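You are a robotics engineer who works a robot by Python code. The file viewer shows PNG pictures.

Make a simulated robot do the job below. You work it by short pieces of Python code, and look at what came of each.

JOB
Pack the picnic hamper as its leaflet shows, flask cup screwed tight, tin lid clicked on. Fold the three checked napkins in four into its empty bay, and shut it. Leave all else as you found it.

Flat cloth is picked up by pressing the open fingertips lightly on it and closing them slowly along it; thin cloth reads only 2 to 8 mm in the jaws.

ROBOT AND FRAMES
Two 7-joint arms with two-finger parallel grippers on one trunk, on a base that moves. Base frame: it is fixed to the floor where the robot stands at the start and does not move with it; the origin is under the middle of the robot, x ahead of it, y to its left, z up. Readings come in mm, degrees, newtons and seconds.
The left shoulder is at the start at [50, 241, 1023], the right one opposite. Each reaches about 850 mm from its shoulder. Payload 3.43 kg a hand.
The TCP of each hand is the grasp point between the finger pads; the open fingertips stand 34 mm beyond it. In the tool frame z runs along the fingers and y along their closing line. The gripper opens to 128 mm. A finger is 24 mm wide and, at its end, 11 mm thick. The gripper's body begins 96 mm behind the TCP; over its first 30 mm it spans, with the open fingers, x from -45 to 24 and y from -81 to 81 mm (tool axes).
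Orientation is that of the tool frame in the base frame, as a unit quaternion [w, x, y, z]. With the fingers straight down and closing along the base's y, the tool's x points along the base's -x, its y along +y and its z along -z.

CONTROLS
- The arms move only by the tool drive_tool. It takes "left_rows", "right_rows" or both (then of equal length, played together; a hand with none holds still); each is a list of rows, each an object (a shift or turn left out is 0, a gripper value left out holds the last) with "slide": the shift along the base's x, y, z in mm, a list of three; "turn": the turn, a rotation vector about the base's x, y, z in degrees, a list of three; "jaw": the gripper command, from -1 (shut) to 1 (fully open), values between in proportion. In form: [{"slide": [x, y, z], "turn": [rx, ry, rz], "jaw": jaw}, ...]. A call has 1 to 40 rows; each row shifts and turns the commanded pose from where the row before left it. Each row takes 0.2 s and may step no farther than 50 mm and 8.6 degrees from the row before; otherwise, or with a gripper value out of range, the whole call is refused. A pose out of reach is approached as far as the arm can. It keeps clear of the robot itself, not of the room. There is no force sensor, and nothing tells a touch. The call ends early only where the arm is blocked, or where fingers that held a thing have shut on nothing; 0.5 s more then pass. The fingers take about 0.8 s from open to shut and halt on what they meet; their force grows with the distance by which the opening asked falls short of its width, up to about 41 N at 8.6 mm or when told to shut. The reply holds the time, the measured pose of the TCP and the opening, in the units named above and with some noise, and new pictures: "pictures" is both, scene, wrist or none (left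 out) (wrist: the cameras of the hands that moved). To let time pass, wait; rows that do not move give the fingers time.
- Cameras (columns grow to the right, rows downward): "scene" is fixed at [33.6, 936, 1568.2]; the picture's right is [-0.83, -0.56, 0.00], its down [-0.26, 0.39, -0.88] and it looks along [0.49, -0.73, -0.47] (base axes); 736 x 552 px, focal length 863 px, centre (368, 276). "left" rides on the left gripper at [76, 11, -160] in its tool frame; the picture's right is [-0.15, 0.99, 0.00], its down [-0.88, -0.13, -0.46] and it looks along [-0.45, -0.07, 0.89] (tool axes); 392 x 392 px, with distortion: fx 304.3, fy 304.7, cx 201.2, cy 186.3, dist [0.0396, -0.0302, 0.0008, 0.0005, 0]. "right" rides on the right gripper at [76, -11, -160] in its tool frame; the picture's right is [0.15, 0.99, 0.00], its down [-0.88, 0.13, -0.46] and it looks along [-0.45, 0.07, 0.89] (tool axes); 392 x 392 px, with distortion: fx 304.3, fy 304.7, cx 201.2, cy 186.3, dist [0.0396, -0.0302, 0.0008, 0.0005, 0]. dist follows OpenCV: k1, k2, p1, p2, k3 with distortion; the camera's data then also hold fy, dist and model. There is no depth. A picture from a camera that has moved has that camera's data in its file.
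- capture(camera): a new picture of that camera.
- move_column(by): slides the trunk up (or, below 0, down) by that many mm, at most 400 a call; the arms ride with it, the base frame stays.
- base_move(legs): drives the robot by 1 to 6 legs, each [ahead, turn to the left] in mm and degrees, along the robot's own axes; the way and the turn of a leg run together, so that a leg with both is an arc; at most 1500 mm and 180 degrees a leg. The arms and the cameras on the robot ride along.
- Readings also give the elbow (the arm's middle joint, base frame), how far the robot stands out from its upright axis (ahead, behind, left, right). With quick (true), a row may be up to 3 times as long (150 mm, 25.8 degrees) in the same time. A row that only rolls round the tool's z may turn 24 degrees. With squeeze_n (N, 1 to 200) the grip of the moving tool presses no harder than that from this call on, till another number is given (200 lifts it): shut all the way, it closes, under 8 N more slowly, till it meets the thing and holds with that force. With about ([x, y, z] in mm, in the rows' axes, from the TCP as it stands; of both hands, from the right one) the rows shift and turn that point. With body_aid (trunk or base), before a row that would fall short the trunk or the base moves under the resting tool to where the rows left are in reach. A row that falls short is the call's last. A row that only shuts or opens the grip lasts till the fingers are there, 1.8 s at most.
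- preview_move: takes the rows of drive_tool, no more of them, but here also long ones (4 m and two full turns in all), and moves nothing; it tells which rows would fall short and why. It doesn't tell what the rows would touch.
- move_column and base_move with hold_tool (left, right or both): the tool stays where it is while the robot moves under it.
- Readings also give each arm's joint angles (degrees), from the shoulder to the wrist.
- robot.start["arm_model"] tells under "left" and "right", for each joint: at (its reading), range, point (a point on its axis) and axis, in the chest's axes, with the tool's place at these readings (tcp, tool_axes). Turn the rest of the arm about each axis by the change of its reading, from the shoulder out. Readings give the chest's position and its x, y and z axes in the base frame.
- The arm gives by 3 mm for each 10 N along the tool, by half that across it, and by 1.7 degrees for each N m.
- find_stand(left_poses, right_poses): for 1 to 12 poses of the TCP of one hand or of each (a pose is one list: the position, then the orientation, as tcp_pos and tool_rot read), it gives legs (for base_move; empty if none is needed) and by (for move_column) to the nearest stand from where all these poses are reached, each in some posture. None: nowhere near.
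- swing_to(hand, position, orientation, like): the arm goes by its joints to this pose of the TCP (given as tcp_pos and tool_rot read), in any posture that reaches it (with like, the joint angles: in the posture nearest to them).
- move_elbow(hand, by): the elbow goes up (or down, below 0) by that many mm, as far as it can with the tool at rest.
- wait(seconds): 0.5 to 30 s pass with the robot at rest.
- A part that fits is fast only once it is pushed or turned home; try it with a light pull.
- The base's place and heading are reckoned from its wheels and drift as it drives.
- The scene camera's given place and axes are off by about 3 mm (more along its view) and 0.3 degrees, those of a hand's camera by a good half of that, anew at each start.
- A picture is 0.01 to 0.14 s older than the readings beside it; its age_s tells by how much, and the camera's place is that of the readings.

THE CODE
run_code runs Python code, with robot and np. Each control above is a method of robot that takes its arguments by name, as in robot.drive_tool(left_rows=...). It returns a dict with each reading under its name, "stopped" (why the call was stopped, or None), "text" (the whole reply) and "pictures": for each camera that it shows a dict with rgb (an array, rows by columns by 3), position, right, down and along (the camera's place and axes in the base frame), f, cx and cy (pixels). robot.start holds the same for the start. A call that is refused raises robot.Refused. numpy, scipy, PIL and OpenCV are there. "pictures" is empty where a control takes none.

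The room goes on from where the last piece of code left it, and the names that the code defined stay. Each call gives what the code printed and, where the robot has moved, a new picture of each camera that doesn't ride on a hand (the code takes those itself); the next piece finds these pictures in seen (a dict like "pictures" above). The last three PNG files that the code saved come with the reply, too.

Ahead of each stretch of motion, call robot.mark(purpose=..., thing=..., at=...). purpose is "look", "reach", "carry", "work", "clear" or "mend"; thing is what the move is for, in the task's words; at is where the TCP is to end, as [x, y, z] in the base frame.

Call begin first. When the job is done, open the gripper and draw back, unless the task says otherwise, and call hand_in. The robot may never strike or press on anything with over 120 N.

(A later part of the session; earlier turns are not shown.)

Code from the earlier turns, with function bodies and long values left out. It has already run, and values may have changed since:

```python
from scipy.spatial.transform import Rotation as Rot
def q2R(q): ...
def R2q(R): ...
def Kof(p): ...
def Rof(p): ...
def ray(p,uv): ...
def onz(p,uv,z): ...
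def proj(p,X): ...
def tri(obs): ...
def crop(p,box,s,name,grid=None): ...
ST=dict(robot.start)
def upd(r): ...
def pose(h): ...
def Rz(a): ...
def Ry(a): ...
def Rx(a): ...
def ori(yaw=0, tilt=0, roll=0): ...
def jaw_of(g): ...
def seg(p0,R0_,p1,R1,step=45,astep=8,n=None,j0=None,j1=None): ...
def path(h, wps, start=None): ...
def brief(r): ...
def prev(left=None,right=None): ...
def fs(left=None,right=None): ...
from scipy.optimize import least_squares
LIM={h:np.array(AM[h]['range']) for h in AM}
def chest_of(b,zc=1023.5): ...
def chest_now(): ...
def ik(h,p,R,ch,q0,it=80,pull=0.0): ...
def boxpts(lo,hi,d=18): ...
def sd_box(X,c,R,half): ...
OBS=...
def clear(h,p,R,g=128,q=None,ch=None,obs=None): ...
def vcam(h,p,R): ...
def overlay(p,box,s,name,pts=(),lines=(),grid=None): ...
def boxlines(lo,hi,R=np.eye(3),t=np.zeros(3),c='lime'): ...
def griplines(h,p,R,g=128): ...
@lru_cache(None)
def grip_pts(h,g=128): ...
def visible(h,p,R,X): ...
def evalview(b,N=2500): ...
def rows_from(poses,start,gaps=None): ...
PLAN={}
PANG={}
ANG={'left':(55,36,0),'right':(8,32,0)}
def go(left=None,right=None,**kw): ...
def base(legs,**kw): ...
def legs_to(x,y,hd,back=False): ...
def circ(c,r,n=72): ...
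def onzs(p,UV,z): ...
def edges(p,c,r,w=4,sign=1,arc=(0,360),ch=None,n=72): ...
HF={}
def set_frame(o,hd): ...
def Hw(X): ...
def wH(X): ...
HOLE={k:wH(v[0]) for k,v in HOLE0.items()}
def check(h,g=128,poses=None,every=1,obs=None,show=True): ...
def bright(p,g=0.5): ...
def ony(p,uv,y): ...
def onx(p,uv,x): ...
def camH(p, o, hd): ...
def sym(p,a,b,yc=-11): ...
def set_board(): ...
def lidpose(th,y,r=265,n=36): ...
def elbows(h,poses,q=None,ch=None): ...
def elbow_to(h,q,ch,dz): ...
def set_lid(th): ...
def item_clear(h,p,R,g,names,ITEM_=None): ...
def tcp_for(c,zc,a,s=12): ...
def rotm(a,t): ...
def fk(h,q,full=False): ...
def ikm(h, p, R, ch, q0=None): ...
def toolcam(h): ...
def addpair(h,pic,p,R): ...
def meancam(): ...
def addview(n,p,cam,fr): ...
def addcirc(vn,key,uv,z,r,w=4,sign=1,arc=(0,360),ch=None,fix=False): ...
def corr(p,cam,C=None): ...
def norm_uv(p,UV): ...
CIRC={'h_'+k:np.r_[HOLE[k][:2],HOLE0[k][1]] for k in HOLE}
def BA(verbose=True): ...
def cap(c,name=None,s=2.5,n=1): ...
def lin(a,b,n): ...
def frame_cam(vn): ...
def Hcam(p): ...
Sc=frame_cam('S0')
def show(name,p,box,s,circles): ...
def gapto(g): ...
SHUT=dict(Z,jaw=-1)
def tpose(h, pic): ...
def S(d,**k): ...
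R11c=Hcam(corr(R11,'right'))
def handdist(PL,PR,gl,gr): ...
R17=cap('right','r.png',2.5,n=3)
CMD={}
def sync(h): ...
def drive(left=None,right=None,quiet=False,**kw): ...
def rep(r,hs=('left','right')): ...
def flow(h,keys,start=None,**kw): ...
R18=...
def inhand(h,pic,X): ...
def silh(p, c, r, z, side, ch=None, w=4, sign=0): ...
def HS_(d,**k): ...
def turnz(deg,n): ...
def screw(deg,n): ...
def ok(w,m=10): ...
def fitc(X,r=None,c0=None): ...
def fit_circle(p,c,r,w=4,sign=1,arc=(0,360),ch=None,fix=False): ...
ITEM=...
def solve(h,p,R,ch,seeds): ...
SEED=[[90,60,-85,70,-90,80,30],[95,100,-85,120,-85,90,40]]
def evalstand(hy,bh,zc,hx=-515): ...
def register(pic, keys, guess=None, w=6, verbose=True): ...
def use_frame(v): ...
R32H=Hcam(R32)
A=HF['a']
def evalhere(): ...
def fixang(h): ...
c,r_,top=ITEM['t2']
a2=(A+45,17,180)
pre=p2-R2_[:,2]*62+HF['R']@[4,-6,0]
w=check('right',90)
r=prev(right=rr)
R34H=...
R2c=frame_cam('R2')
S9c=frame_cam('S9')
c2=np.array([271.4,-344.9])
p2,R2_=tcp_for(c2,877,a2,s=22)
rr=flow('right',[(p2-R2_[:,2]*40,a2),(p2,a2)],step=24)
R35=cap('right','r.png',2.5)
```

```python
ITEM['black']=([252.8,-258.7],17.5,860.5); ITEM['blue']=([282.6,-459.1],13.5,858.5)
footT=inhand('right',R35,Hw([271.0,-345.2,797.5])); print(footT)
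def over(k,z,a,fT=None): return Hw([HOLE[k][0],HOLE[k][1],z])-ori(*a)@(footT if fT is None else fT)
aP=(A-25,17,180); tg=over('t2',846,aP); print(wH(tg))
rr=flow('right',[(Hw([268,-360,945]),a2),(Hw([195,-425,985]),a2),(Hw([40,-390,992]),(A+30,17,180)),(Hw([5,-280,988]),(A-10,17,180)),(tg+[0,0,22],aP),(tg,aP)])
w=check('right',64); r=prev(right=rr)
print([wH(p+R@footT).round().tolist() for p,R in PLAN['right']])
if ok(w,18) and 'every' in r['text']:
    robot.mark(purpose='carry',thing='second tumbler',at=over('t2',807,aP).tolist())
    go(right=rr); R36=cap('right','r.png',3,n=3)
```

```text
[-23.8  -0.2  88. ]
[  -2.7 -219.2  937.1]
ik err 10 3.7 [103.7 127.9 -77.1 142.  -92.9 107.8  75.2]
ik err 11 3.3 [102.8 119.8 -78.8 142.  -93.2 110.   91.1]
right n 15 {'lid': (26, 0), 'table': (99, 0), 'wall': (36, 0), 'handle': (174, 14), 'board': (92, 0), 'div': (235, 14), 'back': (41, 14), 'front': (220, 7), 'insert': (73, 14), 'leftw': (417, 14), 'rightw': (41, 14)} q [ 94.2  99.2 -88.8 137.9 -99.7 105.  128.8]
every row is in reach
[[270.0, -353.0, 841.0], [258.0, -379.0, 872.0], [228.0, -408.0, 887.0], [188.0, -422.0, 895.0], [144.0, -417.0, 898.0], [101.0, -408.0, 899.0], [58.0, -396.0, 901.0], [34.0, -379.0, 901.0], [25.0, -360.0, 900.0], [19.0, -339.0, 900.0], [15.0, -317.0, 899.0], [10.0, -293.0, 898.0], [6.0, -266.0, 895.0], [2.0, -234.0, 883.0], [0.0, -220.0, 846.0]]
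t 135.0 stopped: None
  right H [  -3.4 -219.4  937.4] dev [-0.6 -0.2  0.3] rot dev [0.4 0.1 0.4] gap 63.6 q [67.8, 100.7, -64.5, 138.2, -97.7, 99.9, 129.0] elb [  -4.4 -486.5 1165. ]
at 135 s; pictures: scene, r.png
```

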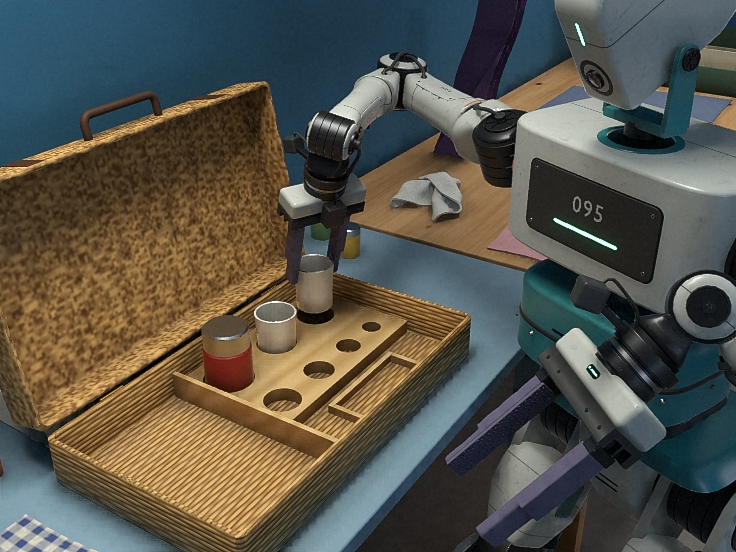

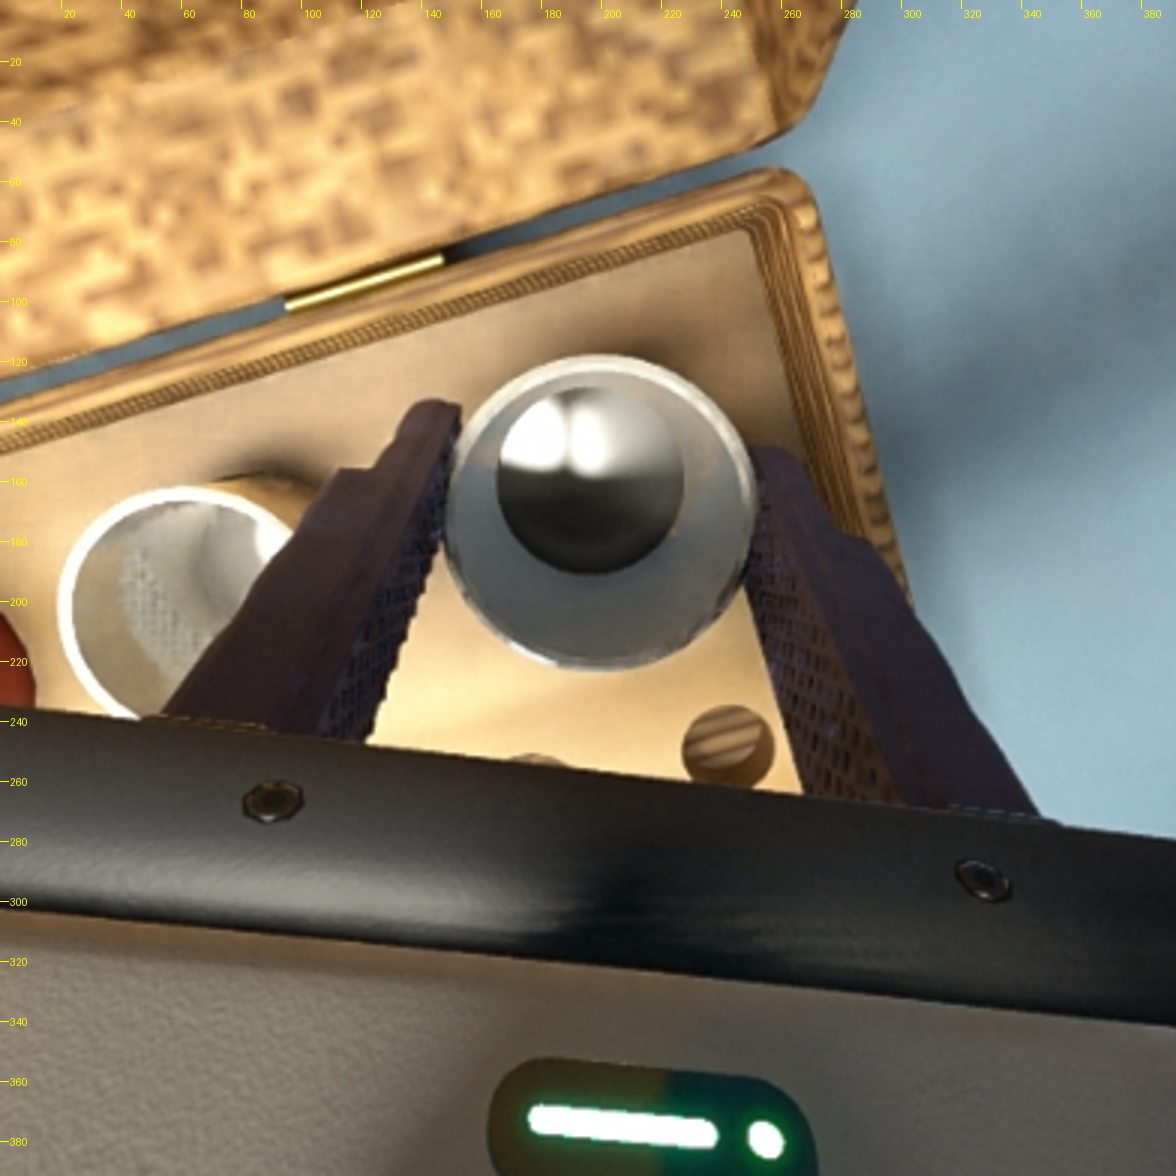

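```python
R36H=Hcam(R36); pt,Rt=tpose('right',R36); f=wH(pt+Rt@footT); print('foot by kin',f)
print('floor',fit_circle(R36H,[f[0],f[1],f[2]+3],26,2.5,1)[:3],'rim',fit_circle(R36H,[f[0],f[1],f[2]+79.5],32.8,2,0)[:3])
print('blue',fit_circle(R36H,HOLE['blue'],15.6,3,1,fix=True)[:3],HOLE['blue'])
print('t1',fit_circle(R36H,[0,-115,886.5],32.8,3,-1,arc=(-10,200),fix=True)[:3],'before',fit_circle(R32H,[0,-115,886.5],32.8,3,-1)[:3])
S36=cap('scene',n=4); Sn=dict(Sc); Sn['rgb']=S36['rgb']
show('a.png',Sn,(280,245,350,335),10,[(f,29,'cyan'),(f+[0,0,79.5],32.8,'cyan'),(HOLE['t2'],31.9,'lime')])
```

```text
foot by kin [  -0.4 -219.8  846.2]
floor (array([  -0.7, -220.5,  849.2]), 27.08, 0.11) rim (array([  -0.4, -220.8,  925.7]), 32.55, 0.29)
blue (array([-100.7, -238.4,  828. ]), 15.6, 0.14) [ -99.9 -238.3  828. ]
t1 (array([  -0.8, -117. ,  886.5]), 32.8, 0.16) before (array([  -0.5, -116.5,  886.5]), 32.89, 0.12)
at 135 s; pictures: a.png
```

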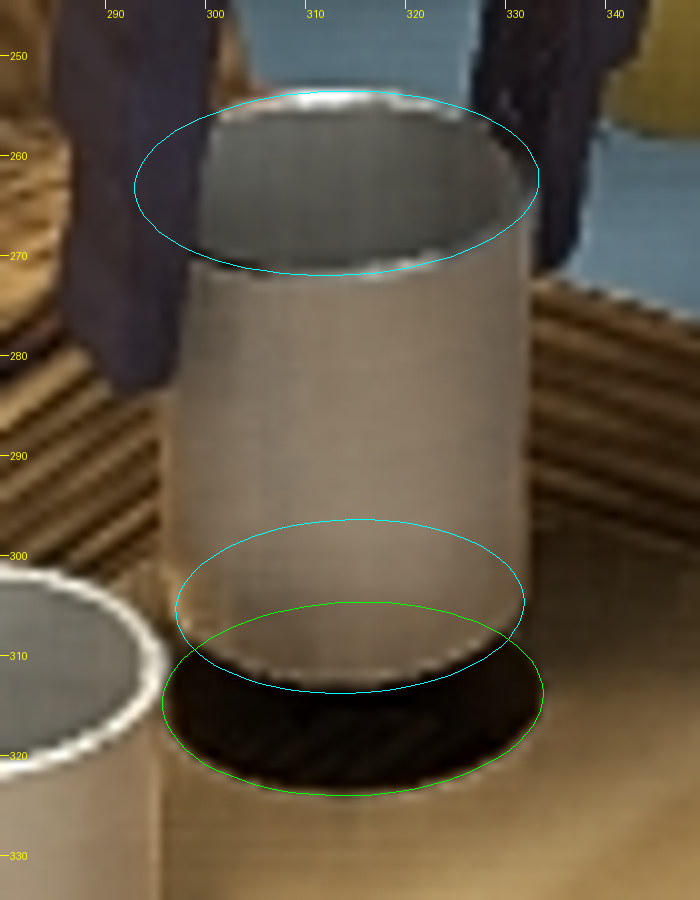

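```python
def lower(h,d,dxy=(0,0),**kw):
    rows=[HS_([dxy[0],dxy[1],-d*0.3]),HS_([0,0,-d*0.3]),HS_([0,0,-d*0.22]),HS_([0,0,-d*0.12]),HS_([0,0,-d*0.06])]
    drive(**{h:rows},**kw); return pose(h)[0][2]-CMD[h][0][2]
dz=lower('right',41,(0.1,0))
if dz<5:
    drive(right=[gapto(84)],squeeze_n=200); sync('right')
    aY=(A+0,0,180); cY=ITEM['yellow'][0]; p0=CMD['right'][0]
    rr=flow('right',[(p0+[0,0,20]-CMD['right'][1][:,2]*35,aP),(Hw([0,-300,975]),(A-15,10,180)),(Hw([70,-440,965]),aY),(Hw([*cY,935]),aY)],gap=72)
    for x in rr[:2]: x.pop('jaw')
    w=check('right',84); r=prev(right=rr); print([item_clear('right',p,R,84,['P_t2','P_t1']) for p,R in PLAN['right']])
    if ok(w,12) and 'every' in r['text']:
        robot.mark(purpose='reach',thing='yellow jar',at=Hw([*cY,870]).tolist())
        go(right=rr); R37=sync('right'); crop(R37,(0,0,392,392),3,'r.png',20)
```

```text
t 136.2 stopped: None
  right H [  -3.3 -218.8  897.2] dev [-0.6  0.4  1.1] rot dev [ 0.3  0.2 -0.2] gap 63.6 q [62.9, 100.0, -69.7, 138.0, -104.4, 93.3, 131.7] elb [  -2.3 -481.6 1164. ]
t 137.6 stopped: None
  right H [  -3.  -219.3  896.1] dev [-0.3 -0.1  0. ] rot dev [-0.  -0.1 -0.3] gap 83.7 q [62.7, 99.7, -69.8, 138.1, -104.9, 93.6, 132.1] elb [  -1.2 -480.6 1163. ]
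right n 9 {'lid': (39, 3), 'table': (103, 0), 'wall': (146, 8), 'handle': (177, 0), 'board': (125, 0), 'div': (222, 0), 'back': (43, 0), 'front': (217, 0), 'insert': (73, 0), 'leftw': (413, 0), 'rightw': (38, 0)} q [ 82.5 139.  -84.5 102.  -84.4  89.4  30.3]
every row is in reach
[18, 42, 51, 54, 74, 104, 138, 173, 203]
t 140.1 stopped: None
  right H [ 108.7 -488.8  935.3] dev [-0.9 -0.8  0.3] rot dev [0.2 0.2 0. ] gap 71.7 q [84.8, 139.0, -84.6, 101.9, -85.5, 91.2, 30.3] elb [-160.1 -623.3 1164. ]
at 140 s; pictures: scene, r.png
```

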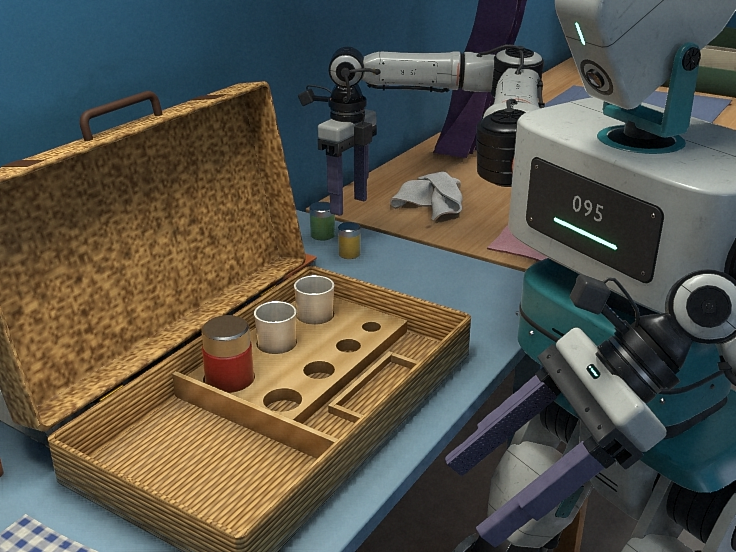

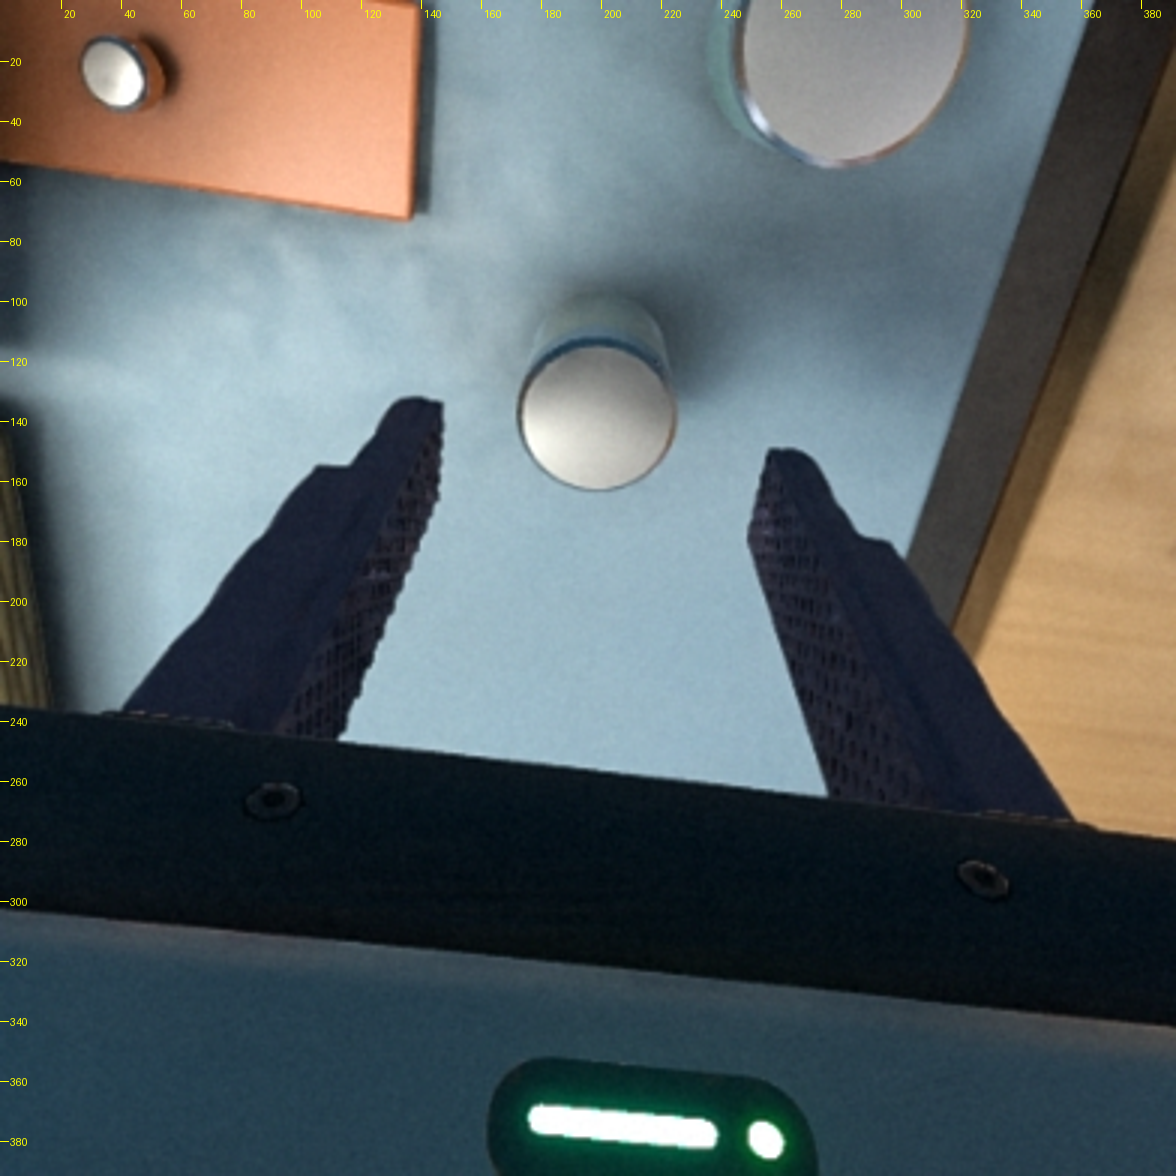

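```python
R37H=Hcam(R37)
c,r_,e,_=fit_circle(R37H,[109.6,-488,859.5],19.5,2.5,-1); print('yellow',c,r_,e)
cg=fit_circle(R37H,[204.4,-531,865],24,3,0,arc=(80,280)); print('green',cg[:3])
print('knob',tri([(R37H,(38,23.5)),(R34H,(115,203.5)),(Hcam(R18),(369,208))]), 'lid corner',tri([(R37H,(137,73)),(Hcam(R17),(254,208)),(R11c,(367,60.5))]))
pG=Hw([c[0],c[1],867.5]); go(right=flow('right',[(pG,aY)],step=24)); drive(right=[SHUT],squeeze_n=30)
R38=cap('right'); c,r_,e,_=fit_circle(Hcam(R38),c,r_,2,-1); print(c,r_,e); footT=inhand('right',R38,Hw([c[0],c[1],797.5])); print(footT)
aP=(A-10,0,180); tg=over('yellow',844,aP)
rr=flow('right',[(pG+[0,0,60],aY),(Hw([40,-410,970]),aY),(Hw([-60,-270,975]),(A-5,0,180)),(Hw([-100,-130,968]),aP),(tg+[0,0,20],aP),(tg,aP)])
w=check('right',44); r=prev(right=rr); print([wH(p+R@footT).round().tolist() for p,R in PLAN['right']])
if ok(w,18) and 'every' in r['text'] and 38<ST['right_finger_gap']<46:
    robot.mark(purpose='carry',thing='yellow jar',at=over('yellow',807,aP).tolist())
    go(right=rr); R39=cap('right','r.png',3,n=3)
```

```text
yellow [ 107.8 -487.8  859.5] 19.77 0.12
green (array([ 202.4, -530.5,  865. ]), 23.76, 0.13)
knob (array([ 170.5, -356. ,  825.8]), [2.1, 3.9, 5.6]) lid corner (array([ 141.8, -430.1,  811.7]), [2.7, 6.0, 3.3])
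t 141.2 stopped: None
  right H [ 107.8 -486.9  867.8] dev [0.1 0.9 0.3] rot dev [0.2 0.2 0. ] gap 71.7 q [89.3, 138.3, -97.6, 102.0, -90.9, 82.1, 30.8] elb [-157.1 -622.5 1146. ]
t 142.5 stopped: None
  right H [ 107.7 -486.9  867.8] dev [-0.   0.9  0.3] rot dev [0.2 0.1 0.1] gap 43.1 q [89.2, 138.4, -97.6, 102.1, -90.9, 82.0, 30.7] elb [-157.1 -622.5 1146. ]
[ 108.1 -487.   859.5] 20.11 0.26
[-0.   0.3 70.3]
right n 13 {'lid': (39, 5), 'table': (80, 0), 'wall': (148, 0), 'handle': (157, 11), 'board': (199, 5), 'div': (110, 12), 'back': (87, 4), 'front': (139, 12), 'insert': (52, 12), 'leftw': (305, 12), 'rightw': (69, 5)} q [ 68.6  73.9 -65.3 128.4 -92.1  96.8 130.3]
every row is in reach
[[108.0, -488.0, 841.0], [96.0, -475.0, 877.0], [68.0, -444.0, 892.0], [41.0, -411.0, 900.0], [13.0, -377.0, 902.0], [-15.0, -343.0, 903.0], [-40.0, -307.0, 904.0], [-61.0, -268.0, 905.0], [-77.0, -228.0, 904.0], [-91.0, -186.0, 902.0], [-99.0, -143.0, 899.0], [-100.0, -103.0, 884.0], [-100.0, -91.0, 844.0]]
t 145.6 stopped: None
  right H [-100.8  -89.6  914.1] dev [-0.8  1.  -0.2] rot dev [-0.1  0.   0.3] gap 43.1 q [66.1, 73.0, -62.0, 128.3, -92.3, 98.2, 130.2] elb [  33.  -354.7 1109. ]
at 146 s; pictures: scene, r.png
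```

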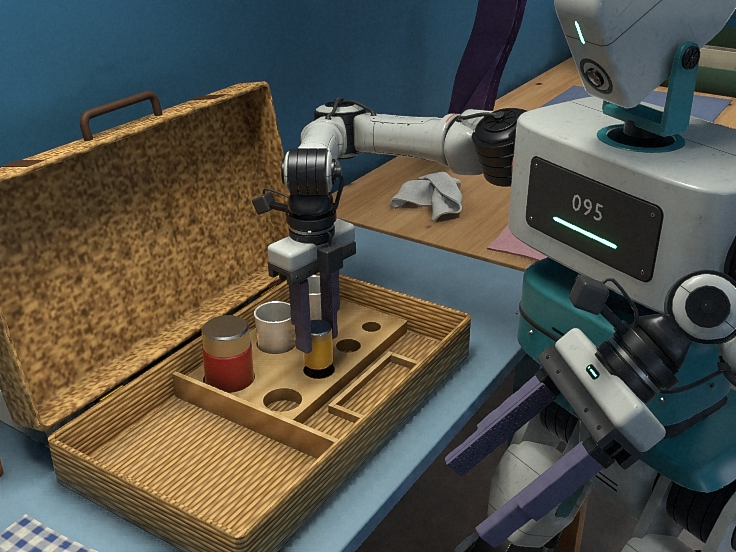

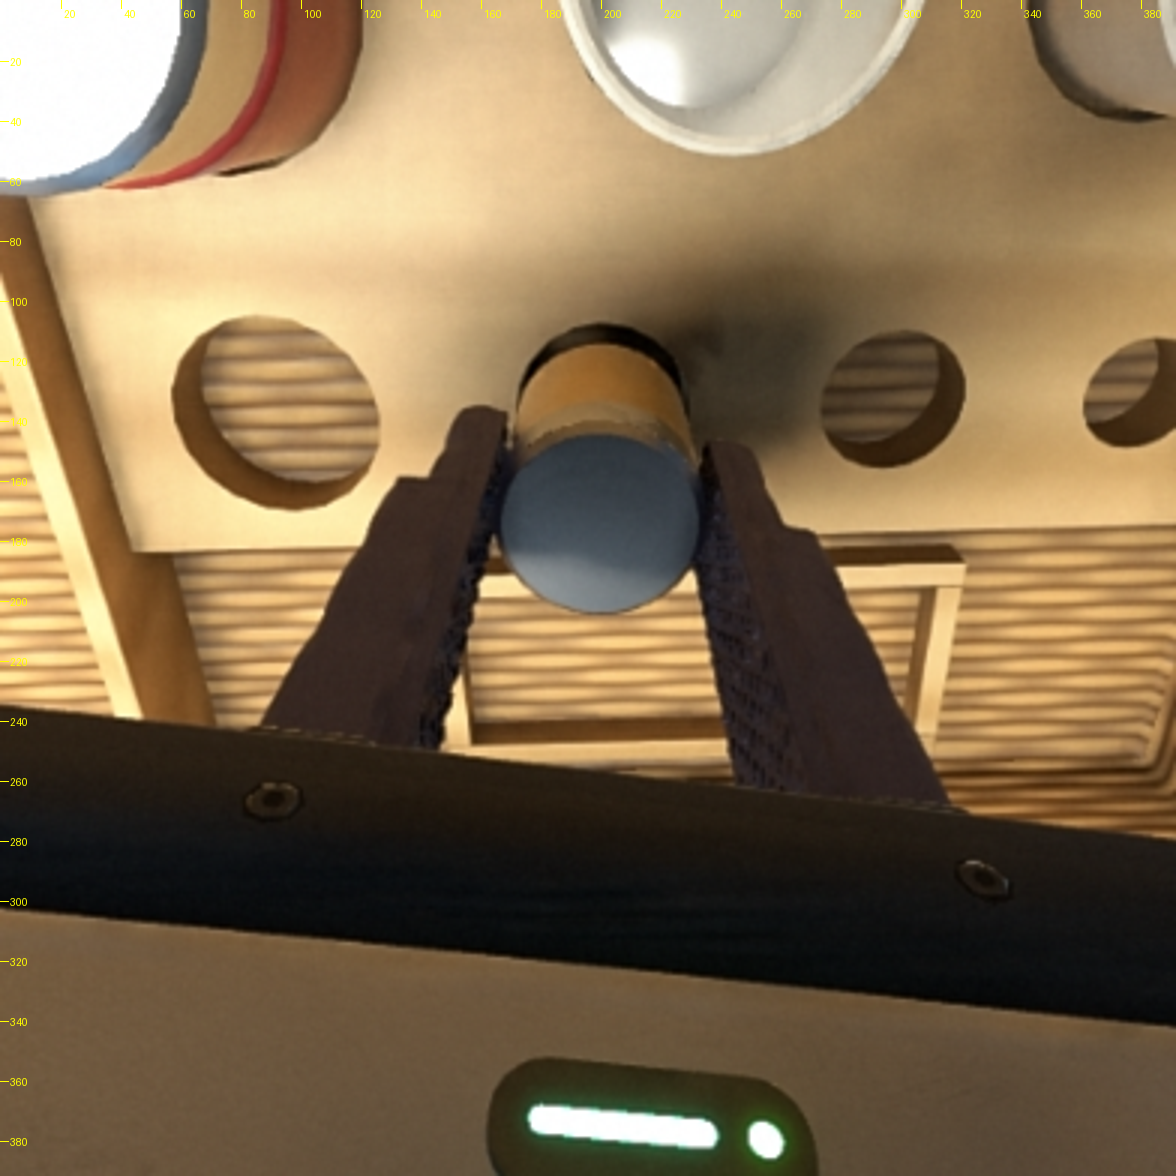

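```python
def offset(pic,k,rf,others=(),arc=(-70,70),sign=-1,chn=None):
    H_=Hcam(pic); pt,Rt=tpose('right',pic); f=wH(pt+Rt@footT); az=np.degrees(np.arctan2(*(H_['position']-f)[1::-1])); ar=(az+arc[0],az+arc[1])
    hc,_,e,_=fit_circle(H_,HOLE[k],CIRC['h_'+k][2]+.2,2.5,1,ar,fix=True); fc,rr_,e2,_=fit_circle(H_,f,rf,2.5,sign,ar,chn,fix=True)
    print('hole',hc,e,'foot kin',f,'foot seen',fc,e2)
    for o in others: print('  ',o,fit_circle(H_,HOLE[o],CIRC['h_'+o][2]+.2,2.5,1,fix=True)[0]-HOLE[o]+HOLE[k])
    return hc,f,fc
hc,f,fc=offset(R39,'yellow',21.5,('green','black'))
d=hc[:2]-(f[:2]+fc[:2])/2; print(d)
if np.abs(d).max()<3:
    dz=lower('right',f[2]-806.8+1.5,d)
    if dz<5:
        drive(right=[gapto(62)],squeeze_n=200); sync('right')
        aY=(A+30,0,180); cG=np.array([202.4,-530.5]); p0=CMD['right'][0]
        rr=flow('right',[(p0+[0,0,62],aP),(Hw([-85,-200,965]),aP),(Hw([10,-390,965]),(A+10,0,180)),(Hw([160,-505,955]),aY),(Hw([*cG,938]),aY)],gap=76)
        for x in rr[:2]: x.pop('jaw')
        w=check('right',76); r=prev(right=rr); print([item_clear('right',p,R,70,['P_t2','P_t1','P_yellow','green']) for p,R in PLAN['right']])
        if ok(w,18) and 'every' in r['text']:
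            robot.mark(purpose='reach',thing='green jar',at=Hw([*cG,872]).tolist())
            go(right=rr); R40=sync('right'); crop(R40,(0,0,392,392),3,'r.png',20)
```

```text
hole [-101.6  -90.5  828. ] 0.06 foot kin [-100.3  -90.1  844. ] foot seen [-100.8  -90.1  844. ] 0.24
   green [-101.7  -90.6  828. ]
   black [-101.6  -91.   828. ]
[-1.1 -0.4]
t 146.8 stopped: None
  right H [-100.9  -90.3  877.9] dev [0.1 0.7 2.4] rot dev [-0.  -0.1  0.5] gap 43.1 q [61.4, 73.3, -64.7, 128.1, -97.7, 93.1, 129.4] elb [  31.8 -359.7 1100. ]
t 147.6 stopped: None
  right H [-100.9  -90.2  875.7] dev [0.1 0.8 0.2] rot dev [-0.  -0.   0.5] gap 62.2 q [61.2, 73.4, -64.9, 128.2, -97.9, 92.8, 129.5] elb [  30.8 -359.6 1100. ]
ik err 4 4.3 [ 72.5 113.9 -61.4 142.  -75.   92.4 105.2]
right n 14 {'lid': (41, 7), 'table': (90, 0), 'wall': (64, 13), 'handle': (156, 1), 'board': (196, 6), 'div': (98, 0), 'back': (84, 7), 'front': (137, 0), 'insert': (59, 0), 'leftw': (303, 0), 'rightw': (59, 4)} q [ 82.9 124.9 -84.1  72.1 -86.2  91.4 -15.5]
every row is in reach
[22, 49, 57, 63, 50, 46, 55, 79, 112, 131, 91, 63, 55, 40]
t 151.0 stopped: None
  right H [ 200.8 -531.2  938.3] dev [-1.6 -0.7  0.3] rot dev [-0.2  0.3 -0. ] gap 76.2 q [81.8, 125.0, -83.9, 72.1, -85.5, 91.3, -15.5] elb [ -92.8 -585.6 1168. ]
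at 151 s; pictures: scene, r.png
```

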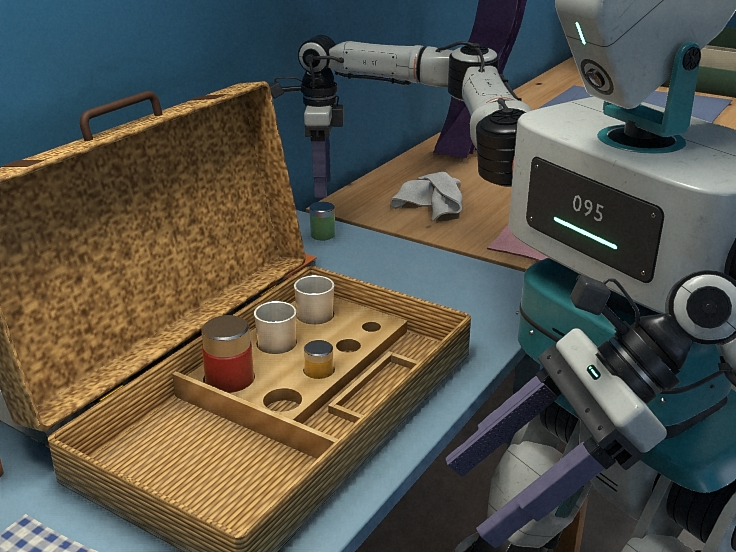

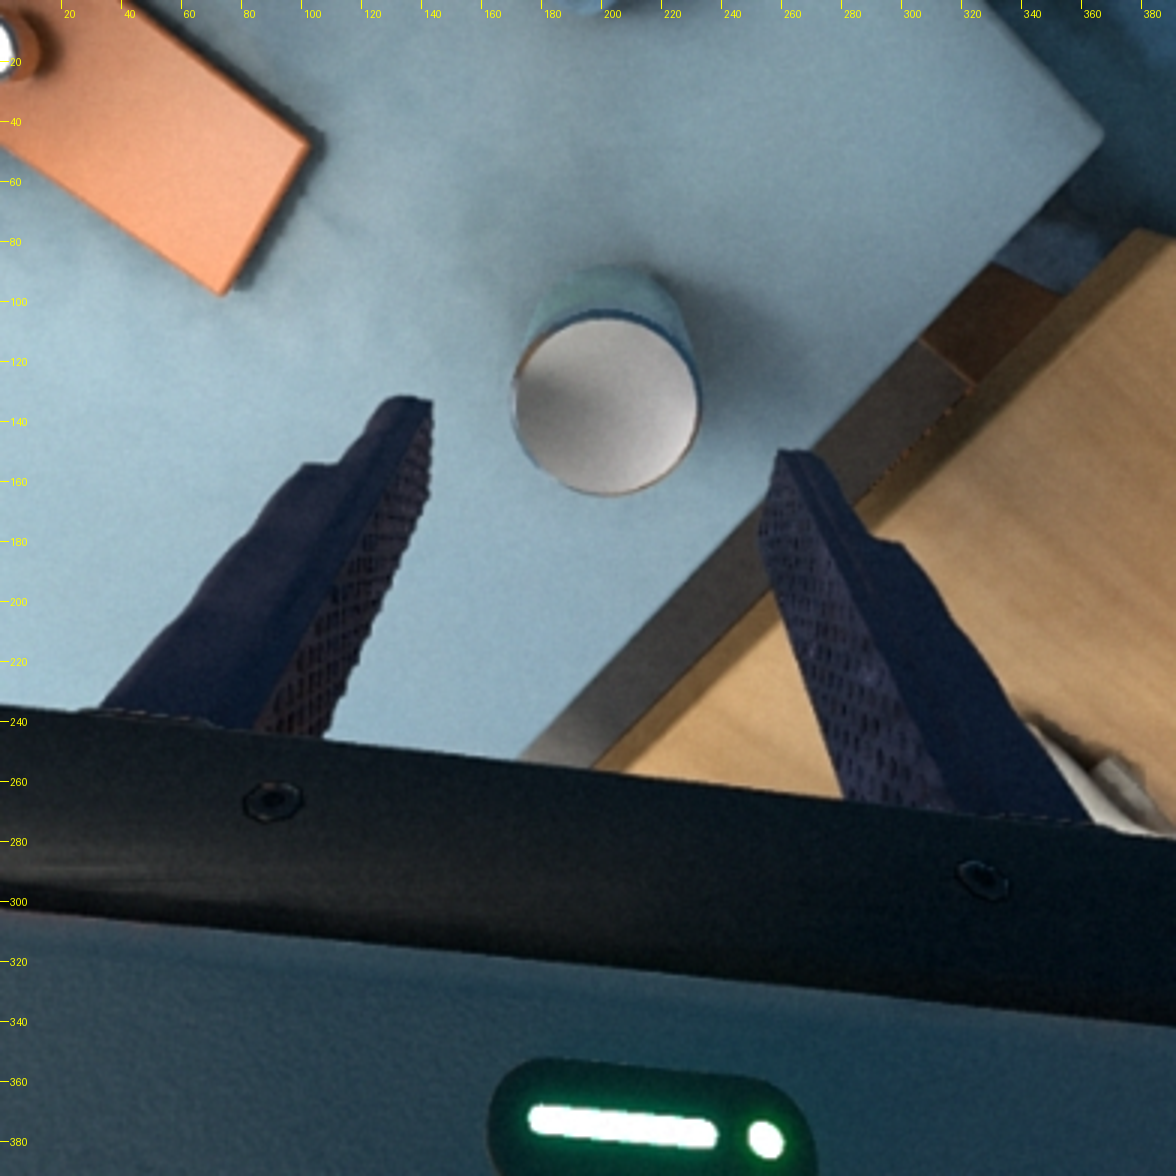

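```python
R40H=Hcam(R40)
c,r_,e,_=fit_circle(R40H,[202.4,-530.5,865],23.7,2.5,-1); print('green',c,r_,e)
print('lid corners',tri([(R37H,(137,73)),(R40H,(73,98.5)),(R11c,(367,60.5))]),tri([(R34H,(183,237)),(R40H,(103,48)),(R37H,(139.5,2))]),'knob',tri([(R37H,(38,23.5)),(R34H,(115,203.5)),(R11c,(342.5,8.7))]))
pG=Hw([c[0],c[1],874]); go(right=flow('right',[(pG,aY)],step=24)); drive(right=[SHUT],squeeze_n=30)
R41=cap('right'); c,r_,e,_=fit_circle(Hcam(R41),c,r_,2,-1); print(c,r_,e); footT=inhand('right',R41,Hw([c[0],c[1],797.5])); print(footT)
aP=(A+40,0,180); tg=over('green',844,aP)
rr=flow('right',[(pG+[0,0,60],aY),(Hw([130,-490,975]),aY),(Hw([10,-370,985]),aY),(Hw([-75,-200,988]),aP),(Hw([-100,-40,975]),aP),(tg+[0,0,20],aP),(tg,aP)])
w=check('right',52); r=prev(right=rr); print([wH(p+R@footT).round().tolist() for p,R in PLAN['right']])
if ok(w,18) and 'every' in r['text'] and 46<ST['right_finger_gap']<55:
    robot.mark(purpose='carry',thing='green jar',at=over('green',807,aP).tolist())
    go(right=rr); R42=cap('right','r.png',3,n=3); hc,f,fc=offset(R42,'green',25.5)
```

```text
green [ 204.1 -531.4  865. ] 23.64 0.13
lid corners (array([ 144.2, -428.1,  810.4]), [0.7, 0.5, 0.2]) (array([ 197.8, -426.9,  803.3]), [1.4, 0.7, 1.0]) knob (array([ 172.1, -353.5,  826.6]), [1.6, 1.2, 0.9])
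t 152.1 stopped: None
  right H [ 203.9 -530.5  873.3] dev [-0.2  0.8 -0.7] rot dev [ 0.  -0.1  0. ] gap 76.2 q [86.8, 124.1, -96.1, 71.6, -85.5, 82.2, -15.8] elb [ -89.8 -584.7 1148. ]
t 153.8 stopped: None
  right H [ 204.1 -531.   873.3] dev [-0.   0.3 -0.7] rot dev [ 0.  -0.1  0. ] gap 51.5 q [86.8, 124.1, -96.1, 71.5, -85.5, 82.1, -15.8] elb [ -89.8 -584.7 1148. ]
[ 204.1 -531.7  865. ] 23.56 0.12
[-0.8  0.2 75.9]
right n 17 {'lid': (32, 6), 'table': (87, 0), 'wall': (62, 0), 'handle': (155, 15), 'board': (176, 16), 'div': (39, 16), 'back': (102, 6), 'front': (124, 16), 'insert': (58, 16), 'leftw': (229, 16), 'rightw': (81, 7)} q [ 67.6  55.1 -59.2 110.8 -97.9 105.6  78.3]
every row is in reach
[[204.0, -532.0, 843.0], [186.0, -523.0, 879.0], [150.0, -503.0, 894.0], [113.0, -479.0, 901.0], [79.0, -450.0, 905.0], [48.0, -418.0, 907.0], [19.0, -384.0, 909.0], [-6.0, -347.0, 910.0], [-30.0, -309.0, 911.0], [-50.0, -270.0, 912.0], [-67.0, -228.0, 912.0], [-79.0, -185.0, 912.0], [-89.0, -142.0, 910.0], [-96.0, -98.0, 907.0], [-100.0, -54.0, 901.0], [-100.0, -13.0, 884.0], [-100.0, -0.0, 844.0]]
t 157.8 stopped: None
  right H [-99.6   0.9 919.4] dev [ 0.1  0.5 -0.5] rot dev [ 0.2 -0.2 -0.2] gap 51.5 q [73.5, 56.8, -67.0, 111.0, -95.6, 101.6, 79.1] elb [  23.9 -267.4 1097. ]
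hole [-100.6   -0.6  828. ] 0.12 foot kin [-99.5   0.2 843.5] foot seen [-99.9  -0.3 843.5] 0.21
at 158 s; pictures: scene, r.png
```

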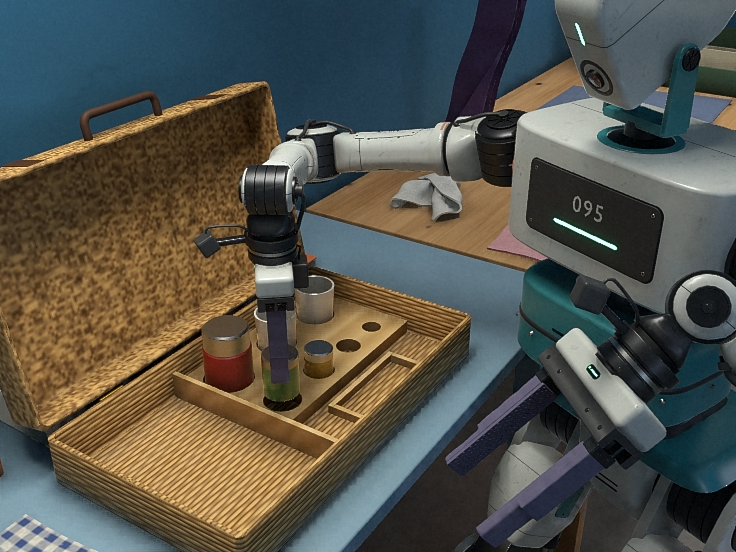

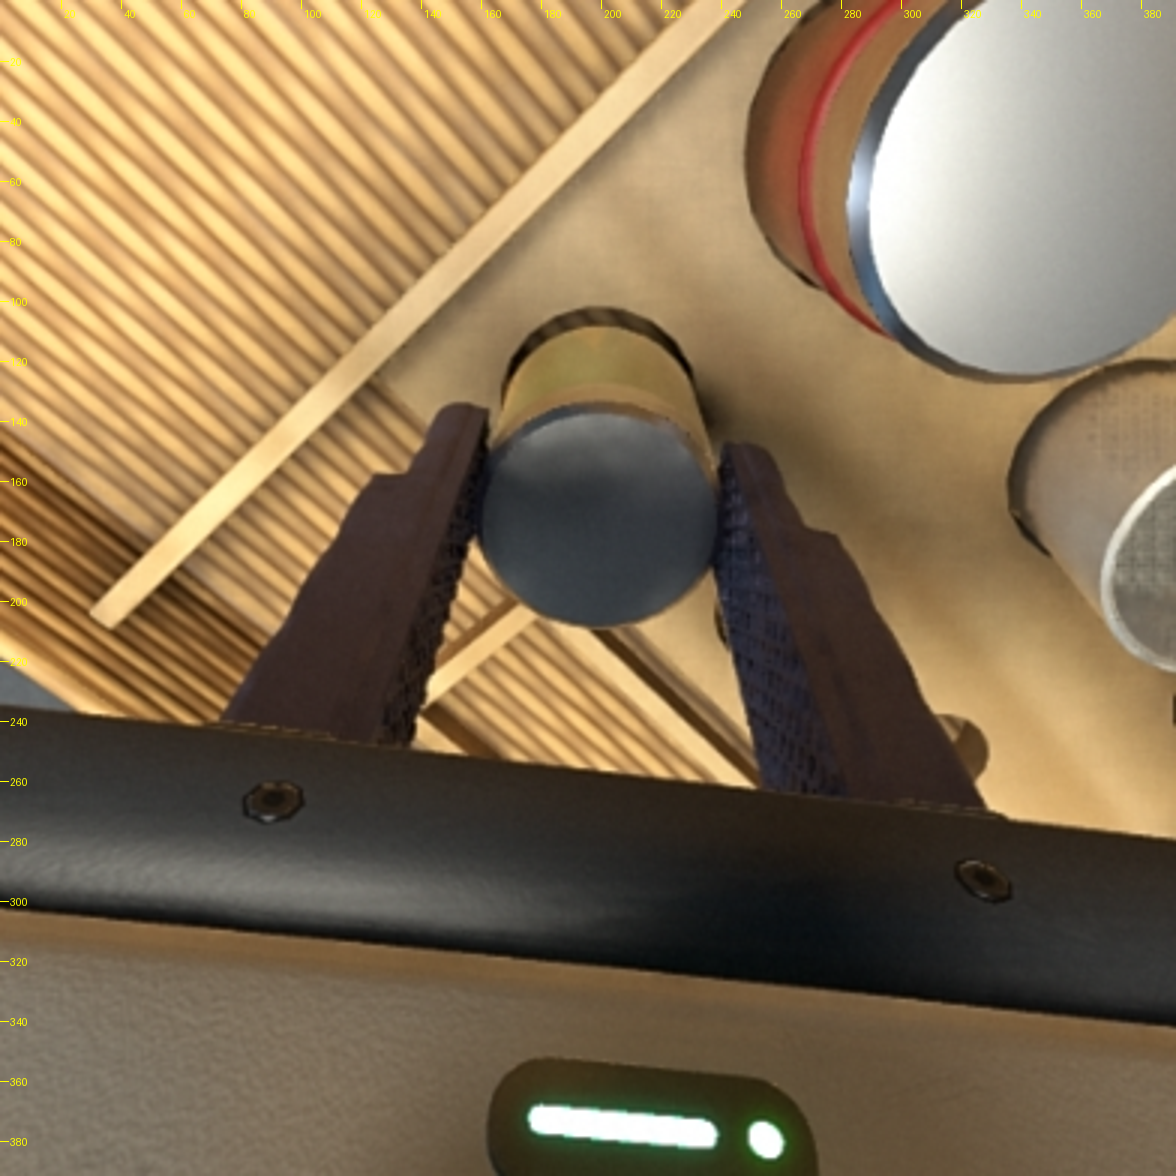

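```python
d=hc[:2]-(f[:2]+fc[:2])/2
dz=lower('right',f[2]-806.8+1.2,d)
if dz<5:
    drive(right=[gapto(68)],squeeze_n=200); sync('right')
OBS['wall']=(Hw([452,222,1000]),HF['R'],np.array([100,2000,1000.]))
ITEM['P_black']=(HOLE['black'][:2],17.5,870);ITEM['P_blue']=(HOLE['blue'][:2],13.5,868);ITEM['P_yellow']=(HOLE['yellow'][:2],21.5,869);ITEM['P_green']=(HOLE['green'][:2],26,875)
ch=chest_now(); c,r_,top=ITEM['black']; placed=['P_flask','P_t1','P_t2','P_yellow','P_green']
for t in range(20,65,5):
    al=[]
    for hd in range(50,125,5):
        p,R=tcp_for(c,top-13,(hd+A,t,180)); s=solve('right',p,R,ch,SEED)
        if s is None: continue
        cl=clear('right',p,R,56,s[0],ch,obs=['lid','wall','board']); al.append((min(cl.values()),hd,round(s[1]),cl))
    al.sort(key=lambda a:-a[0]); res=[]
    for hd in range(-180,181,10):
        p,R=tcp_for(HOLE['black'],870-13,(hd+A,t,180)); s=solve('right',p,R,ch,SEED)
        if s is None: continue
        cl=min(min(clear('right',p,R,48,s[0],ch,obs=['lid','rightw','back','front','insert']).values()),item_clear('right',p,R,48,placed))
        if cl>=8: res.append((hd,round(s[1]),cl))
    print(t,al[0],res)
```

```text
t 159.0 stopped: None
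  right H [-100.5    0.1  883.9] dev [0.2 0.1 1.9] rot dev [ 0.3 -0.1 -0.1] gap 51.5 q [69.5, 57.2, -68.8, 111.1, -99.2, 97.2, 78.5] elb [  23.8 -272.4 1084. ]
t 159.8 stopped: None
  right H [-100.4    0.2  881.8] dev [ 0.3  0.2 -0.2] rot dev [ 0.3 -0.2 -0.1] gap 68.3 q [69.3, 57.2, -68.9, 111.2, -99.5, 96.9, 78.5] elb [  23.8 -272.4 1084. ]
20 (12, 95, 44, {'lid': 12, 'wall': 12, 'board': 17}) [(-180, 18, 14), (-170, 20, 14), (-160, 21, 14), (-150, 22, 14), (-140, 22, 14), (120, 3, 14), (130, 6, 14), (140, 9, 14), (150, 12, 14), (160, 14, 14), (170, 16, 14), (180, 18, 14)]
25 (12, 90, 45, {'lid': 12, 'wall': 18, 'board': 35}) [(-180, 23, 13), (-170, 24, 13), (-160, 26, 13), (-150, 25, 13), (-140, 22, 13), (120, 4, 13), (130, 8, 13), (140, 11, 13), (150, 14, 13), (160, 17, 13), (170, 20, 13), (180, 23, 13)]
30 (17, 90, 43, {'lid': 17, 'wall': 18, 'board': 52}) [(-180, 27, 13), (-170, 29, 13), (-160, 27, 13), (-150, 23, 11), (-140, 20, 12), (120, 5, 13), (130, 10, 13), (140, 14, 13), (150, 18, 13), (160, 21, 13), (170, 24, 13), (180, 27, 13)]
35 (18, 90, 41, {'lid': 21, 'wall': 18, 'board': 65}) [(-180, 31, 9), (-170, 29, 11), (-160, 25, 12), (-150, 22, 10), (-140, 19, 10), (110, 3, 12), (120, 7, 12), (130, 12, 12), (140, 17, 12), (150, 21, 12), (160, 25, 12), (170, 28, 11), (180, 31, 9)]
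40 (19, 85, 36, {'lid': 19, 'wall': 24, 'board': 64}) [(-140, 17, 9), (-130, 7, 10), (110, 4, 12), (120, 10, 12), (130, 15, 12), (140, 20, 12)]
45 (24, 85, 31, {'lid': 26, 'wall': 24, 'board': 63}) [(110, 7, 12), (120, 12, 12), (130, 18, 12)]
50 (25, 85, 25, {'lid': 33, 'wall': 25, 'board': 63}) [(100, 3, 12), (110, 9, 9), (130, 21, 8)]
55 (31, 80, 24, {'lid': 31, 'wall': 34, 'board': 62}) [(100, 5, 12)]
60 (35, 80, 22, {'lid': 38, 'wall': 35, 'board': 61}) [(90, 3, 11), (100, 2, 9)]
at 160 s; pictures: scene
```

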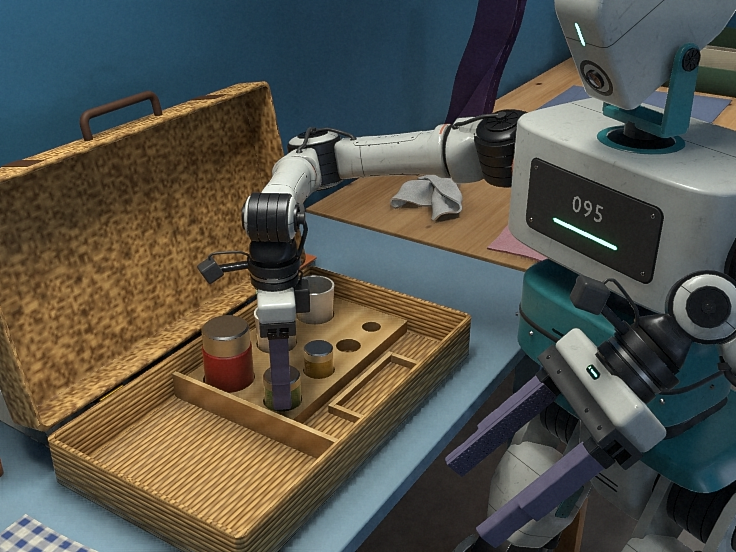

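```python
def margins(h,poses=None,q=None):
    E=elbows(h,poses or PLAN[h],q); return [round(float(np.minimum(e[1]-LIM[h][:,0],LIM[h][:,1]-e[1]).min())) if e[2]<1 else -round(e[2]) for e in E],E[-1][1]
aB=(A+85,45,180); pB,RB=tcp_for(c,top-13,aB); preB=pB-RB[:,2]*55+[0,0,8]; print(wH(pB),wH(preB))
p0=CMD['right'][0]
rr=flow('right',[(p0+[0,0,70],aP),(Hw([-70,-170,975]),(A+42,0,180)),(Hw([20,-350,965]),(A+48,4,180)),(Hw([170,-400,945]),(A+65,22,180)),(Hw([240,-355,925]),(A+82,40,180)),(preB,aB)],gap=58)
for x in rr[:2]: x.pop('jaw')
w=check('right',68); r=prev(right=rr); m,qe=margins('right'); print(m,[item_clear('right',p,R,68,placed+['blue','black','knob']) for p,R in PLAN['right']])
plan1=(rr,PLAN['right'],PANG['right'])
fT=RB.T@(Hw([*c,797.5])-pB); aP2=(A+122,45,180); tg=over('black',844,aP2,fT); print(wH(tg))
back=flow('right',[(pB+HF['R']@[0,-25,45],aB),(Hw([235,-345,935]),aB),(Hw([150,-345,950]),(A+100,45,180)),(Hw([20,-300,965]),(A+115,45,180)),(Hw([-70,-205,955]),aP2),(tg+[0,0,20],aP2),(tg,aP2)],start=(pB,RB),a0=aB)
q1=ik('right',pB,RB,ch,qe)[0]; E=elbows('right',PLAN['right'],q1)
print(margins('right',q=q1)); print([min(clear('right',p,R,36,e[1],ch).values()) for (p,R),e in zip(PLAN['right'],E)]); print([wH(p+R@fT).round().tolist() for p,R in PLAN['right']])
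```

```text
[ 251.4 -274.2  863.1] [ 248.1 -312.9  909.9]
right n 18 {'lid': (16, 10), 'table': (80, 17), 'wall': (28, 17), 'handle': (151, 5), 'board': (74, 17), 'div': (44, 0), 'back': (69, 10), 'front': (120, 0), 'insert': (64, 0), 'leftw': (224, 0), 'rightw': (61, 9)} q [ 115.   117.8 -107.6   66.3  -59.6   74.2  -73.9]
every row is in reach
[13, 9, 9, 10, 11, 8, 6, 5, 8, 10, 9, 9, 11, 13, 17, 21, 26, 29] [19, 39, 55, 54, 60, 54, 53, 55, 57, 70, 89, 106, 99, 82, 71, 70, 67, 38]
[ -91.7 -183.7  909.6]
([31, 28, 23, 20, 16, 12, 9, 8, 9, 11, 12, 11], array([ 108.8,  133. , -113.1,  133. ,  -67.6,   66.3,  -60.2]))
[24, 31, 39, 18, 7, -6, 13, 6, 10, 27, 53, 49]
[[253.0, -279.0, 837.0], [246.0, -315.0, 861.0], [212.0, -330.0, 876.0], [170.0, -330.0, 882.0], [124.0, -327.0, 888.0], [81.0, -316.0, 894.0], [39.0, -299.0, 898.0], [-0.0, -277.0, 899.0], [-32.0, -246.0, 897.0], [-60.0, -212.0, 893.0], [-89.0, -181.0, 883.0], [-100.0, -170.0, 844.0]]
at 160 s; pictures: scene
```

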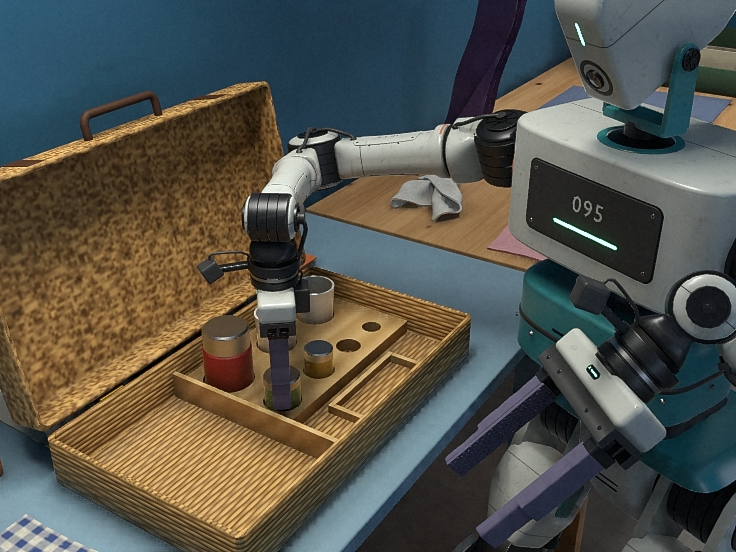

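```python
def backpath(pB,fT,start=None,q=None):
    tg=over('black',844,aP2,fT)
    rows=flow('right',[(pB+HF['R']@[0,-28,42],aB),(Hw([235,-365,935]),aB),(Hw([140,-382,950]),(A+103,45,180)),(Hw([20,-350,962]),(A+122,45,180)),(Hw([-65,-245,962]),aP2),(tg+[0,0,22],aP2),(tg,aP2)],start=start,a0=aB)
    E=elbows('right',PLAN['right'],q); cl=[min(clear('right',p,R,36,e[1],chest_now()).values()) for (p,R),e in zip(PLAN['right'],E)]
    print(margins('right',q=q)[0],cl,[item_clear('right',p,R,36,placed+['blue']) for p,R in PLAN['right']]); print([wH(p+R@fT).round().tolist() for p,R in PLAN['right']]); return rows,min(cl)
_,mb=backpath(pB,fT,(pB,RB),q1)
rr=flow('right',[(p0+[0,0,70],aP),(Hw([-70,-170,975]),(A+42,0,180)),(Hw([15,-360,965]),(A+48,3,180)),(Hw([165,-415,945]),(A+65,20,180)),(Hw([240,-360,925]),(A+82,40,180)),(preB,aB)],gap=58)
for x in rr[:2]: x.pop('jaw')
w=check('right',68); r=prev(right=rr)
if ok(w,20) and mb>=18 and 'every' in r['text']:
    robot.mark(purpose='reach',thing='black shaker',at=pB.tolist())
    go(right=rr); R43=sync('right'); crop(R43,(0,0,392,392),3,'r.png',20)
```

```text
[31, 28, 23, 20, 16, 13, 11, 7, 4, 4, 7, 11, 11] [24, 30, 51, 53, 49, 39, 32, 50, 35, 32, 43, 58, 49] [95, 106, 97, 114, 141, 128, 105, 80, 55, 44, 47, 59, 39]
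[[253.0, -283.0, 836.0], [247.0, -322.0, 858.0], [224.0, -356.0, 874.0], [181.0, -364.0, 880.0], [138.0, -367.0, 884.0], [93.0, -362.0, 890.0], [48.0, -351.0, 894.0], [6.0, -333.0, 896.0], [-28.0, -302.0, 896.0], [-54.0, -265.0, 896.0], [-77.0, -225.0, 896.0], [-94.0, -185.0, 883.0], [-100.0, -170.0, 844.0]]
right n 18 {'lid': (25, 10), 'table': (80, 17), 'wall': (28, 17), 'handle': (152, 4), 'board': (74, 17), 'div': (46, 0), 'back': (77, 10), 'front': (120, 0), 'insert': (66, 0), 'leftw': (224, 0), 'rightw': (62, 8)} q [ 115.7  117.9 -107.7   66.3  -60.2   74.5  -73.7]
every row is in reach
t 163.9 stopped: None
  right H [ 247.8 -312.3  909.7] dev [-0.3  0.7 -0.2] rot dev [ 0.  -0.1  0.1] gap 58.5 q [117.0, 118.1, -108.0, 66.4, -61.2, 74.9, -73.4] elb [ -58.5 -548.8 1078. ]
at 164 s; pictures: scene, r.png
```

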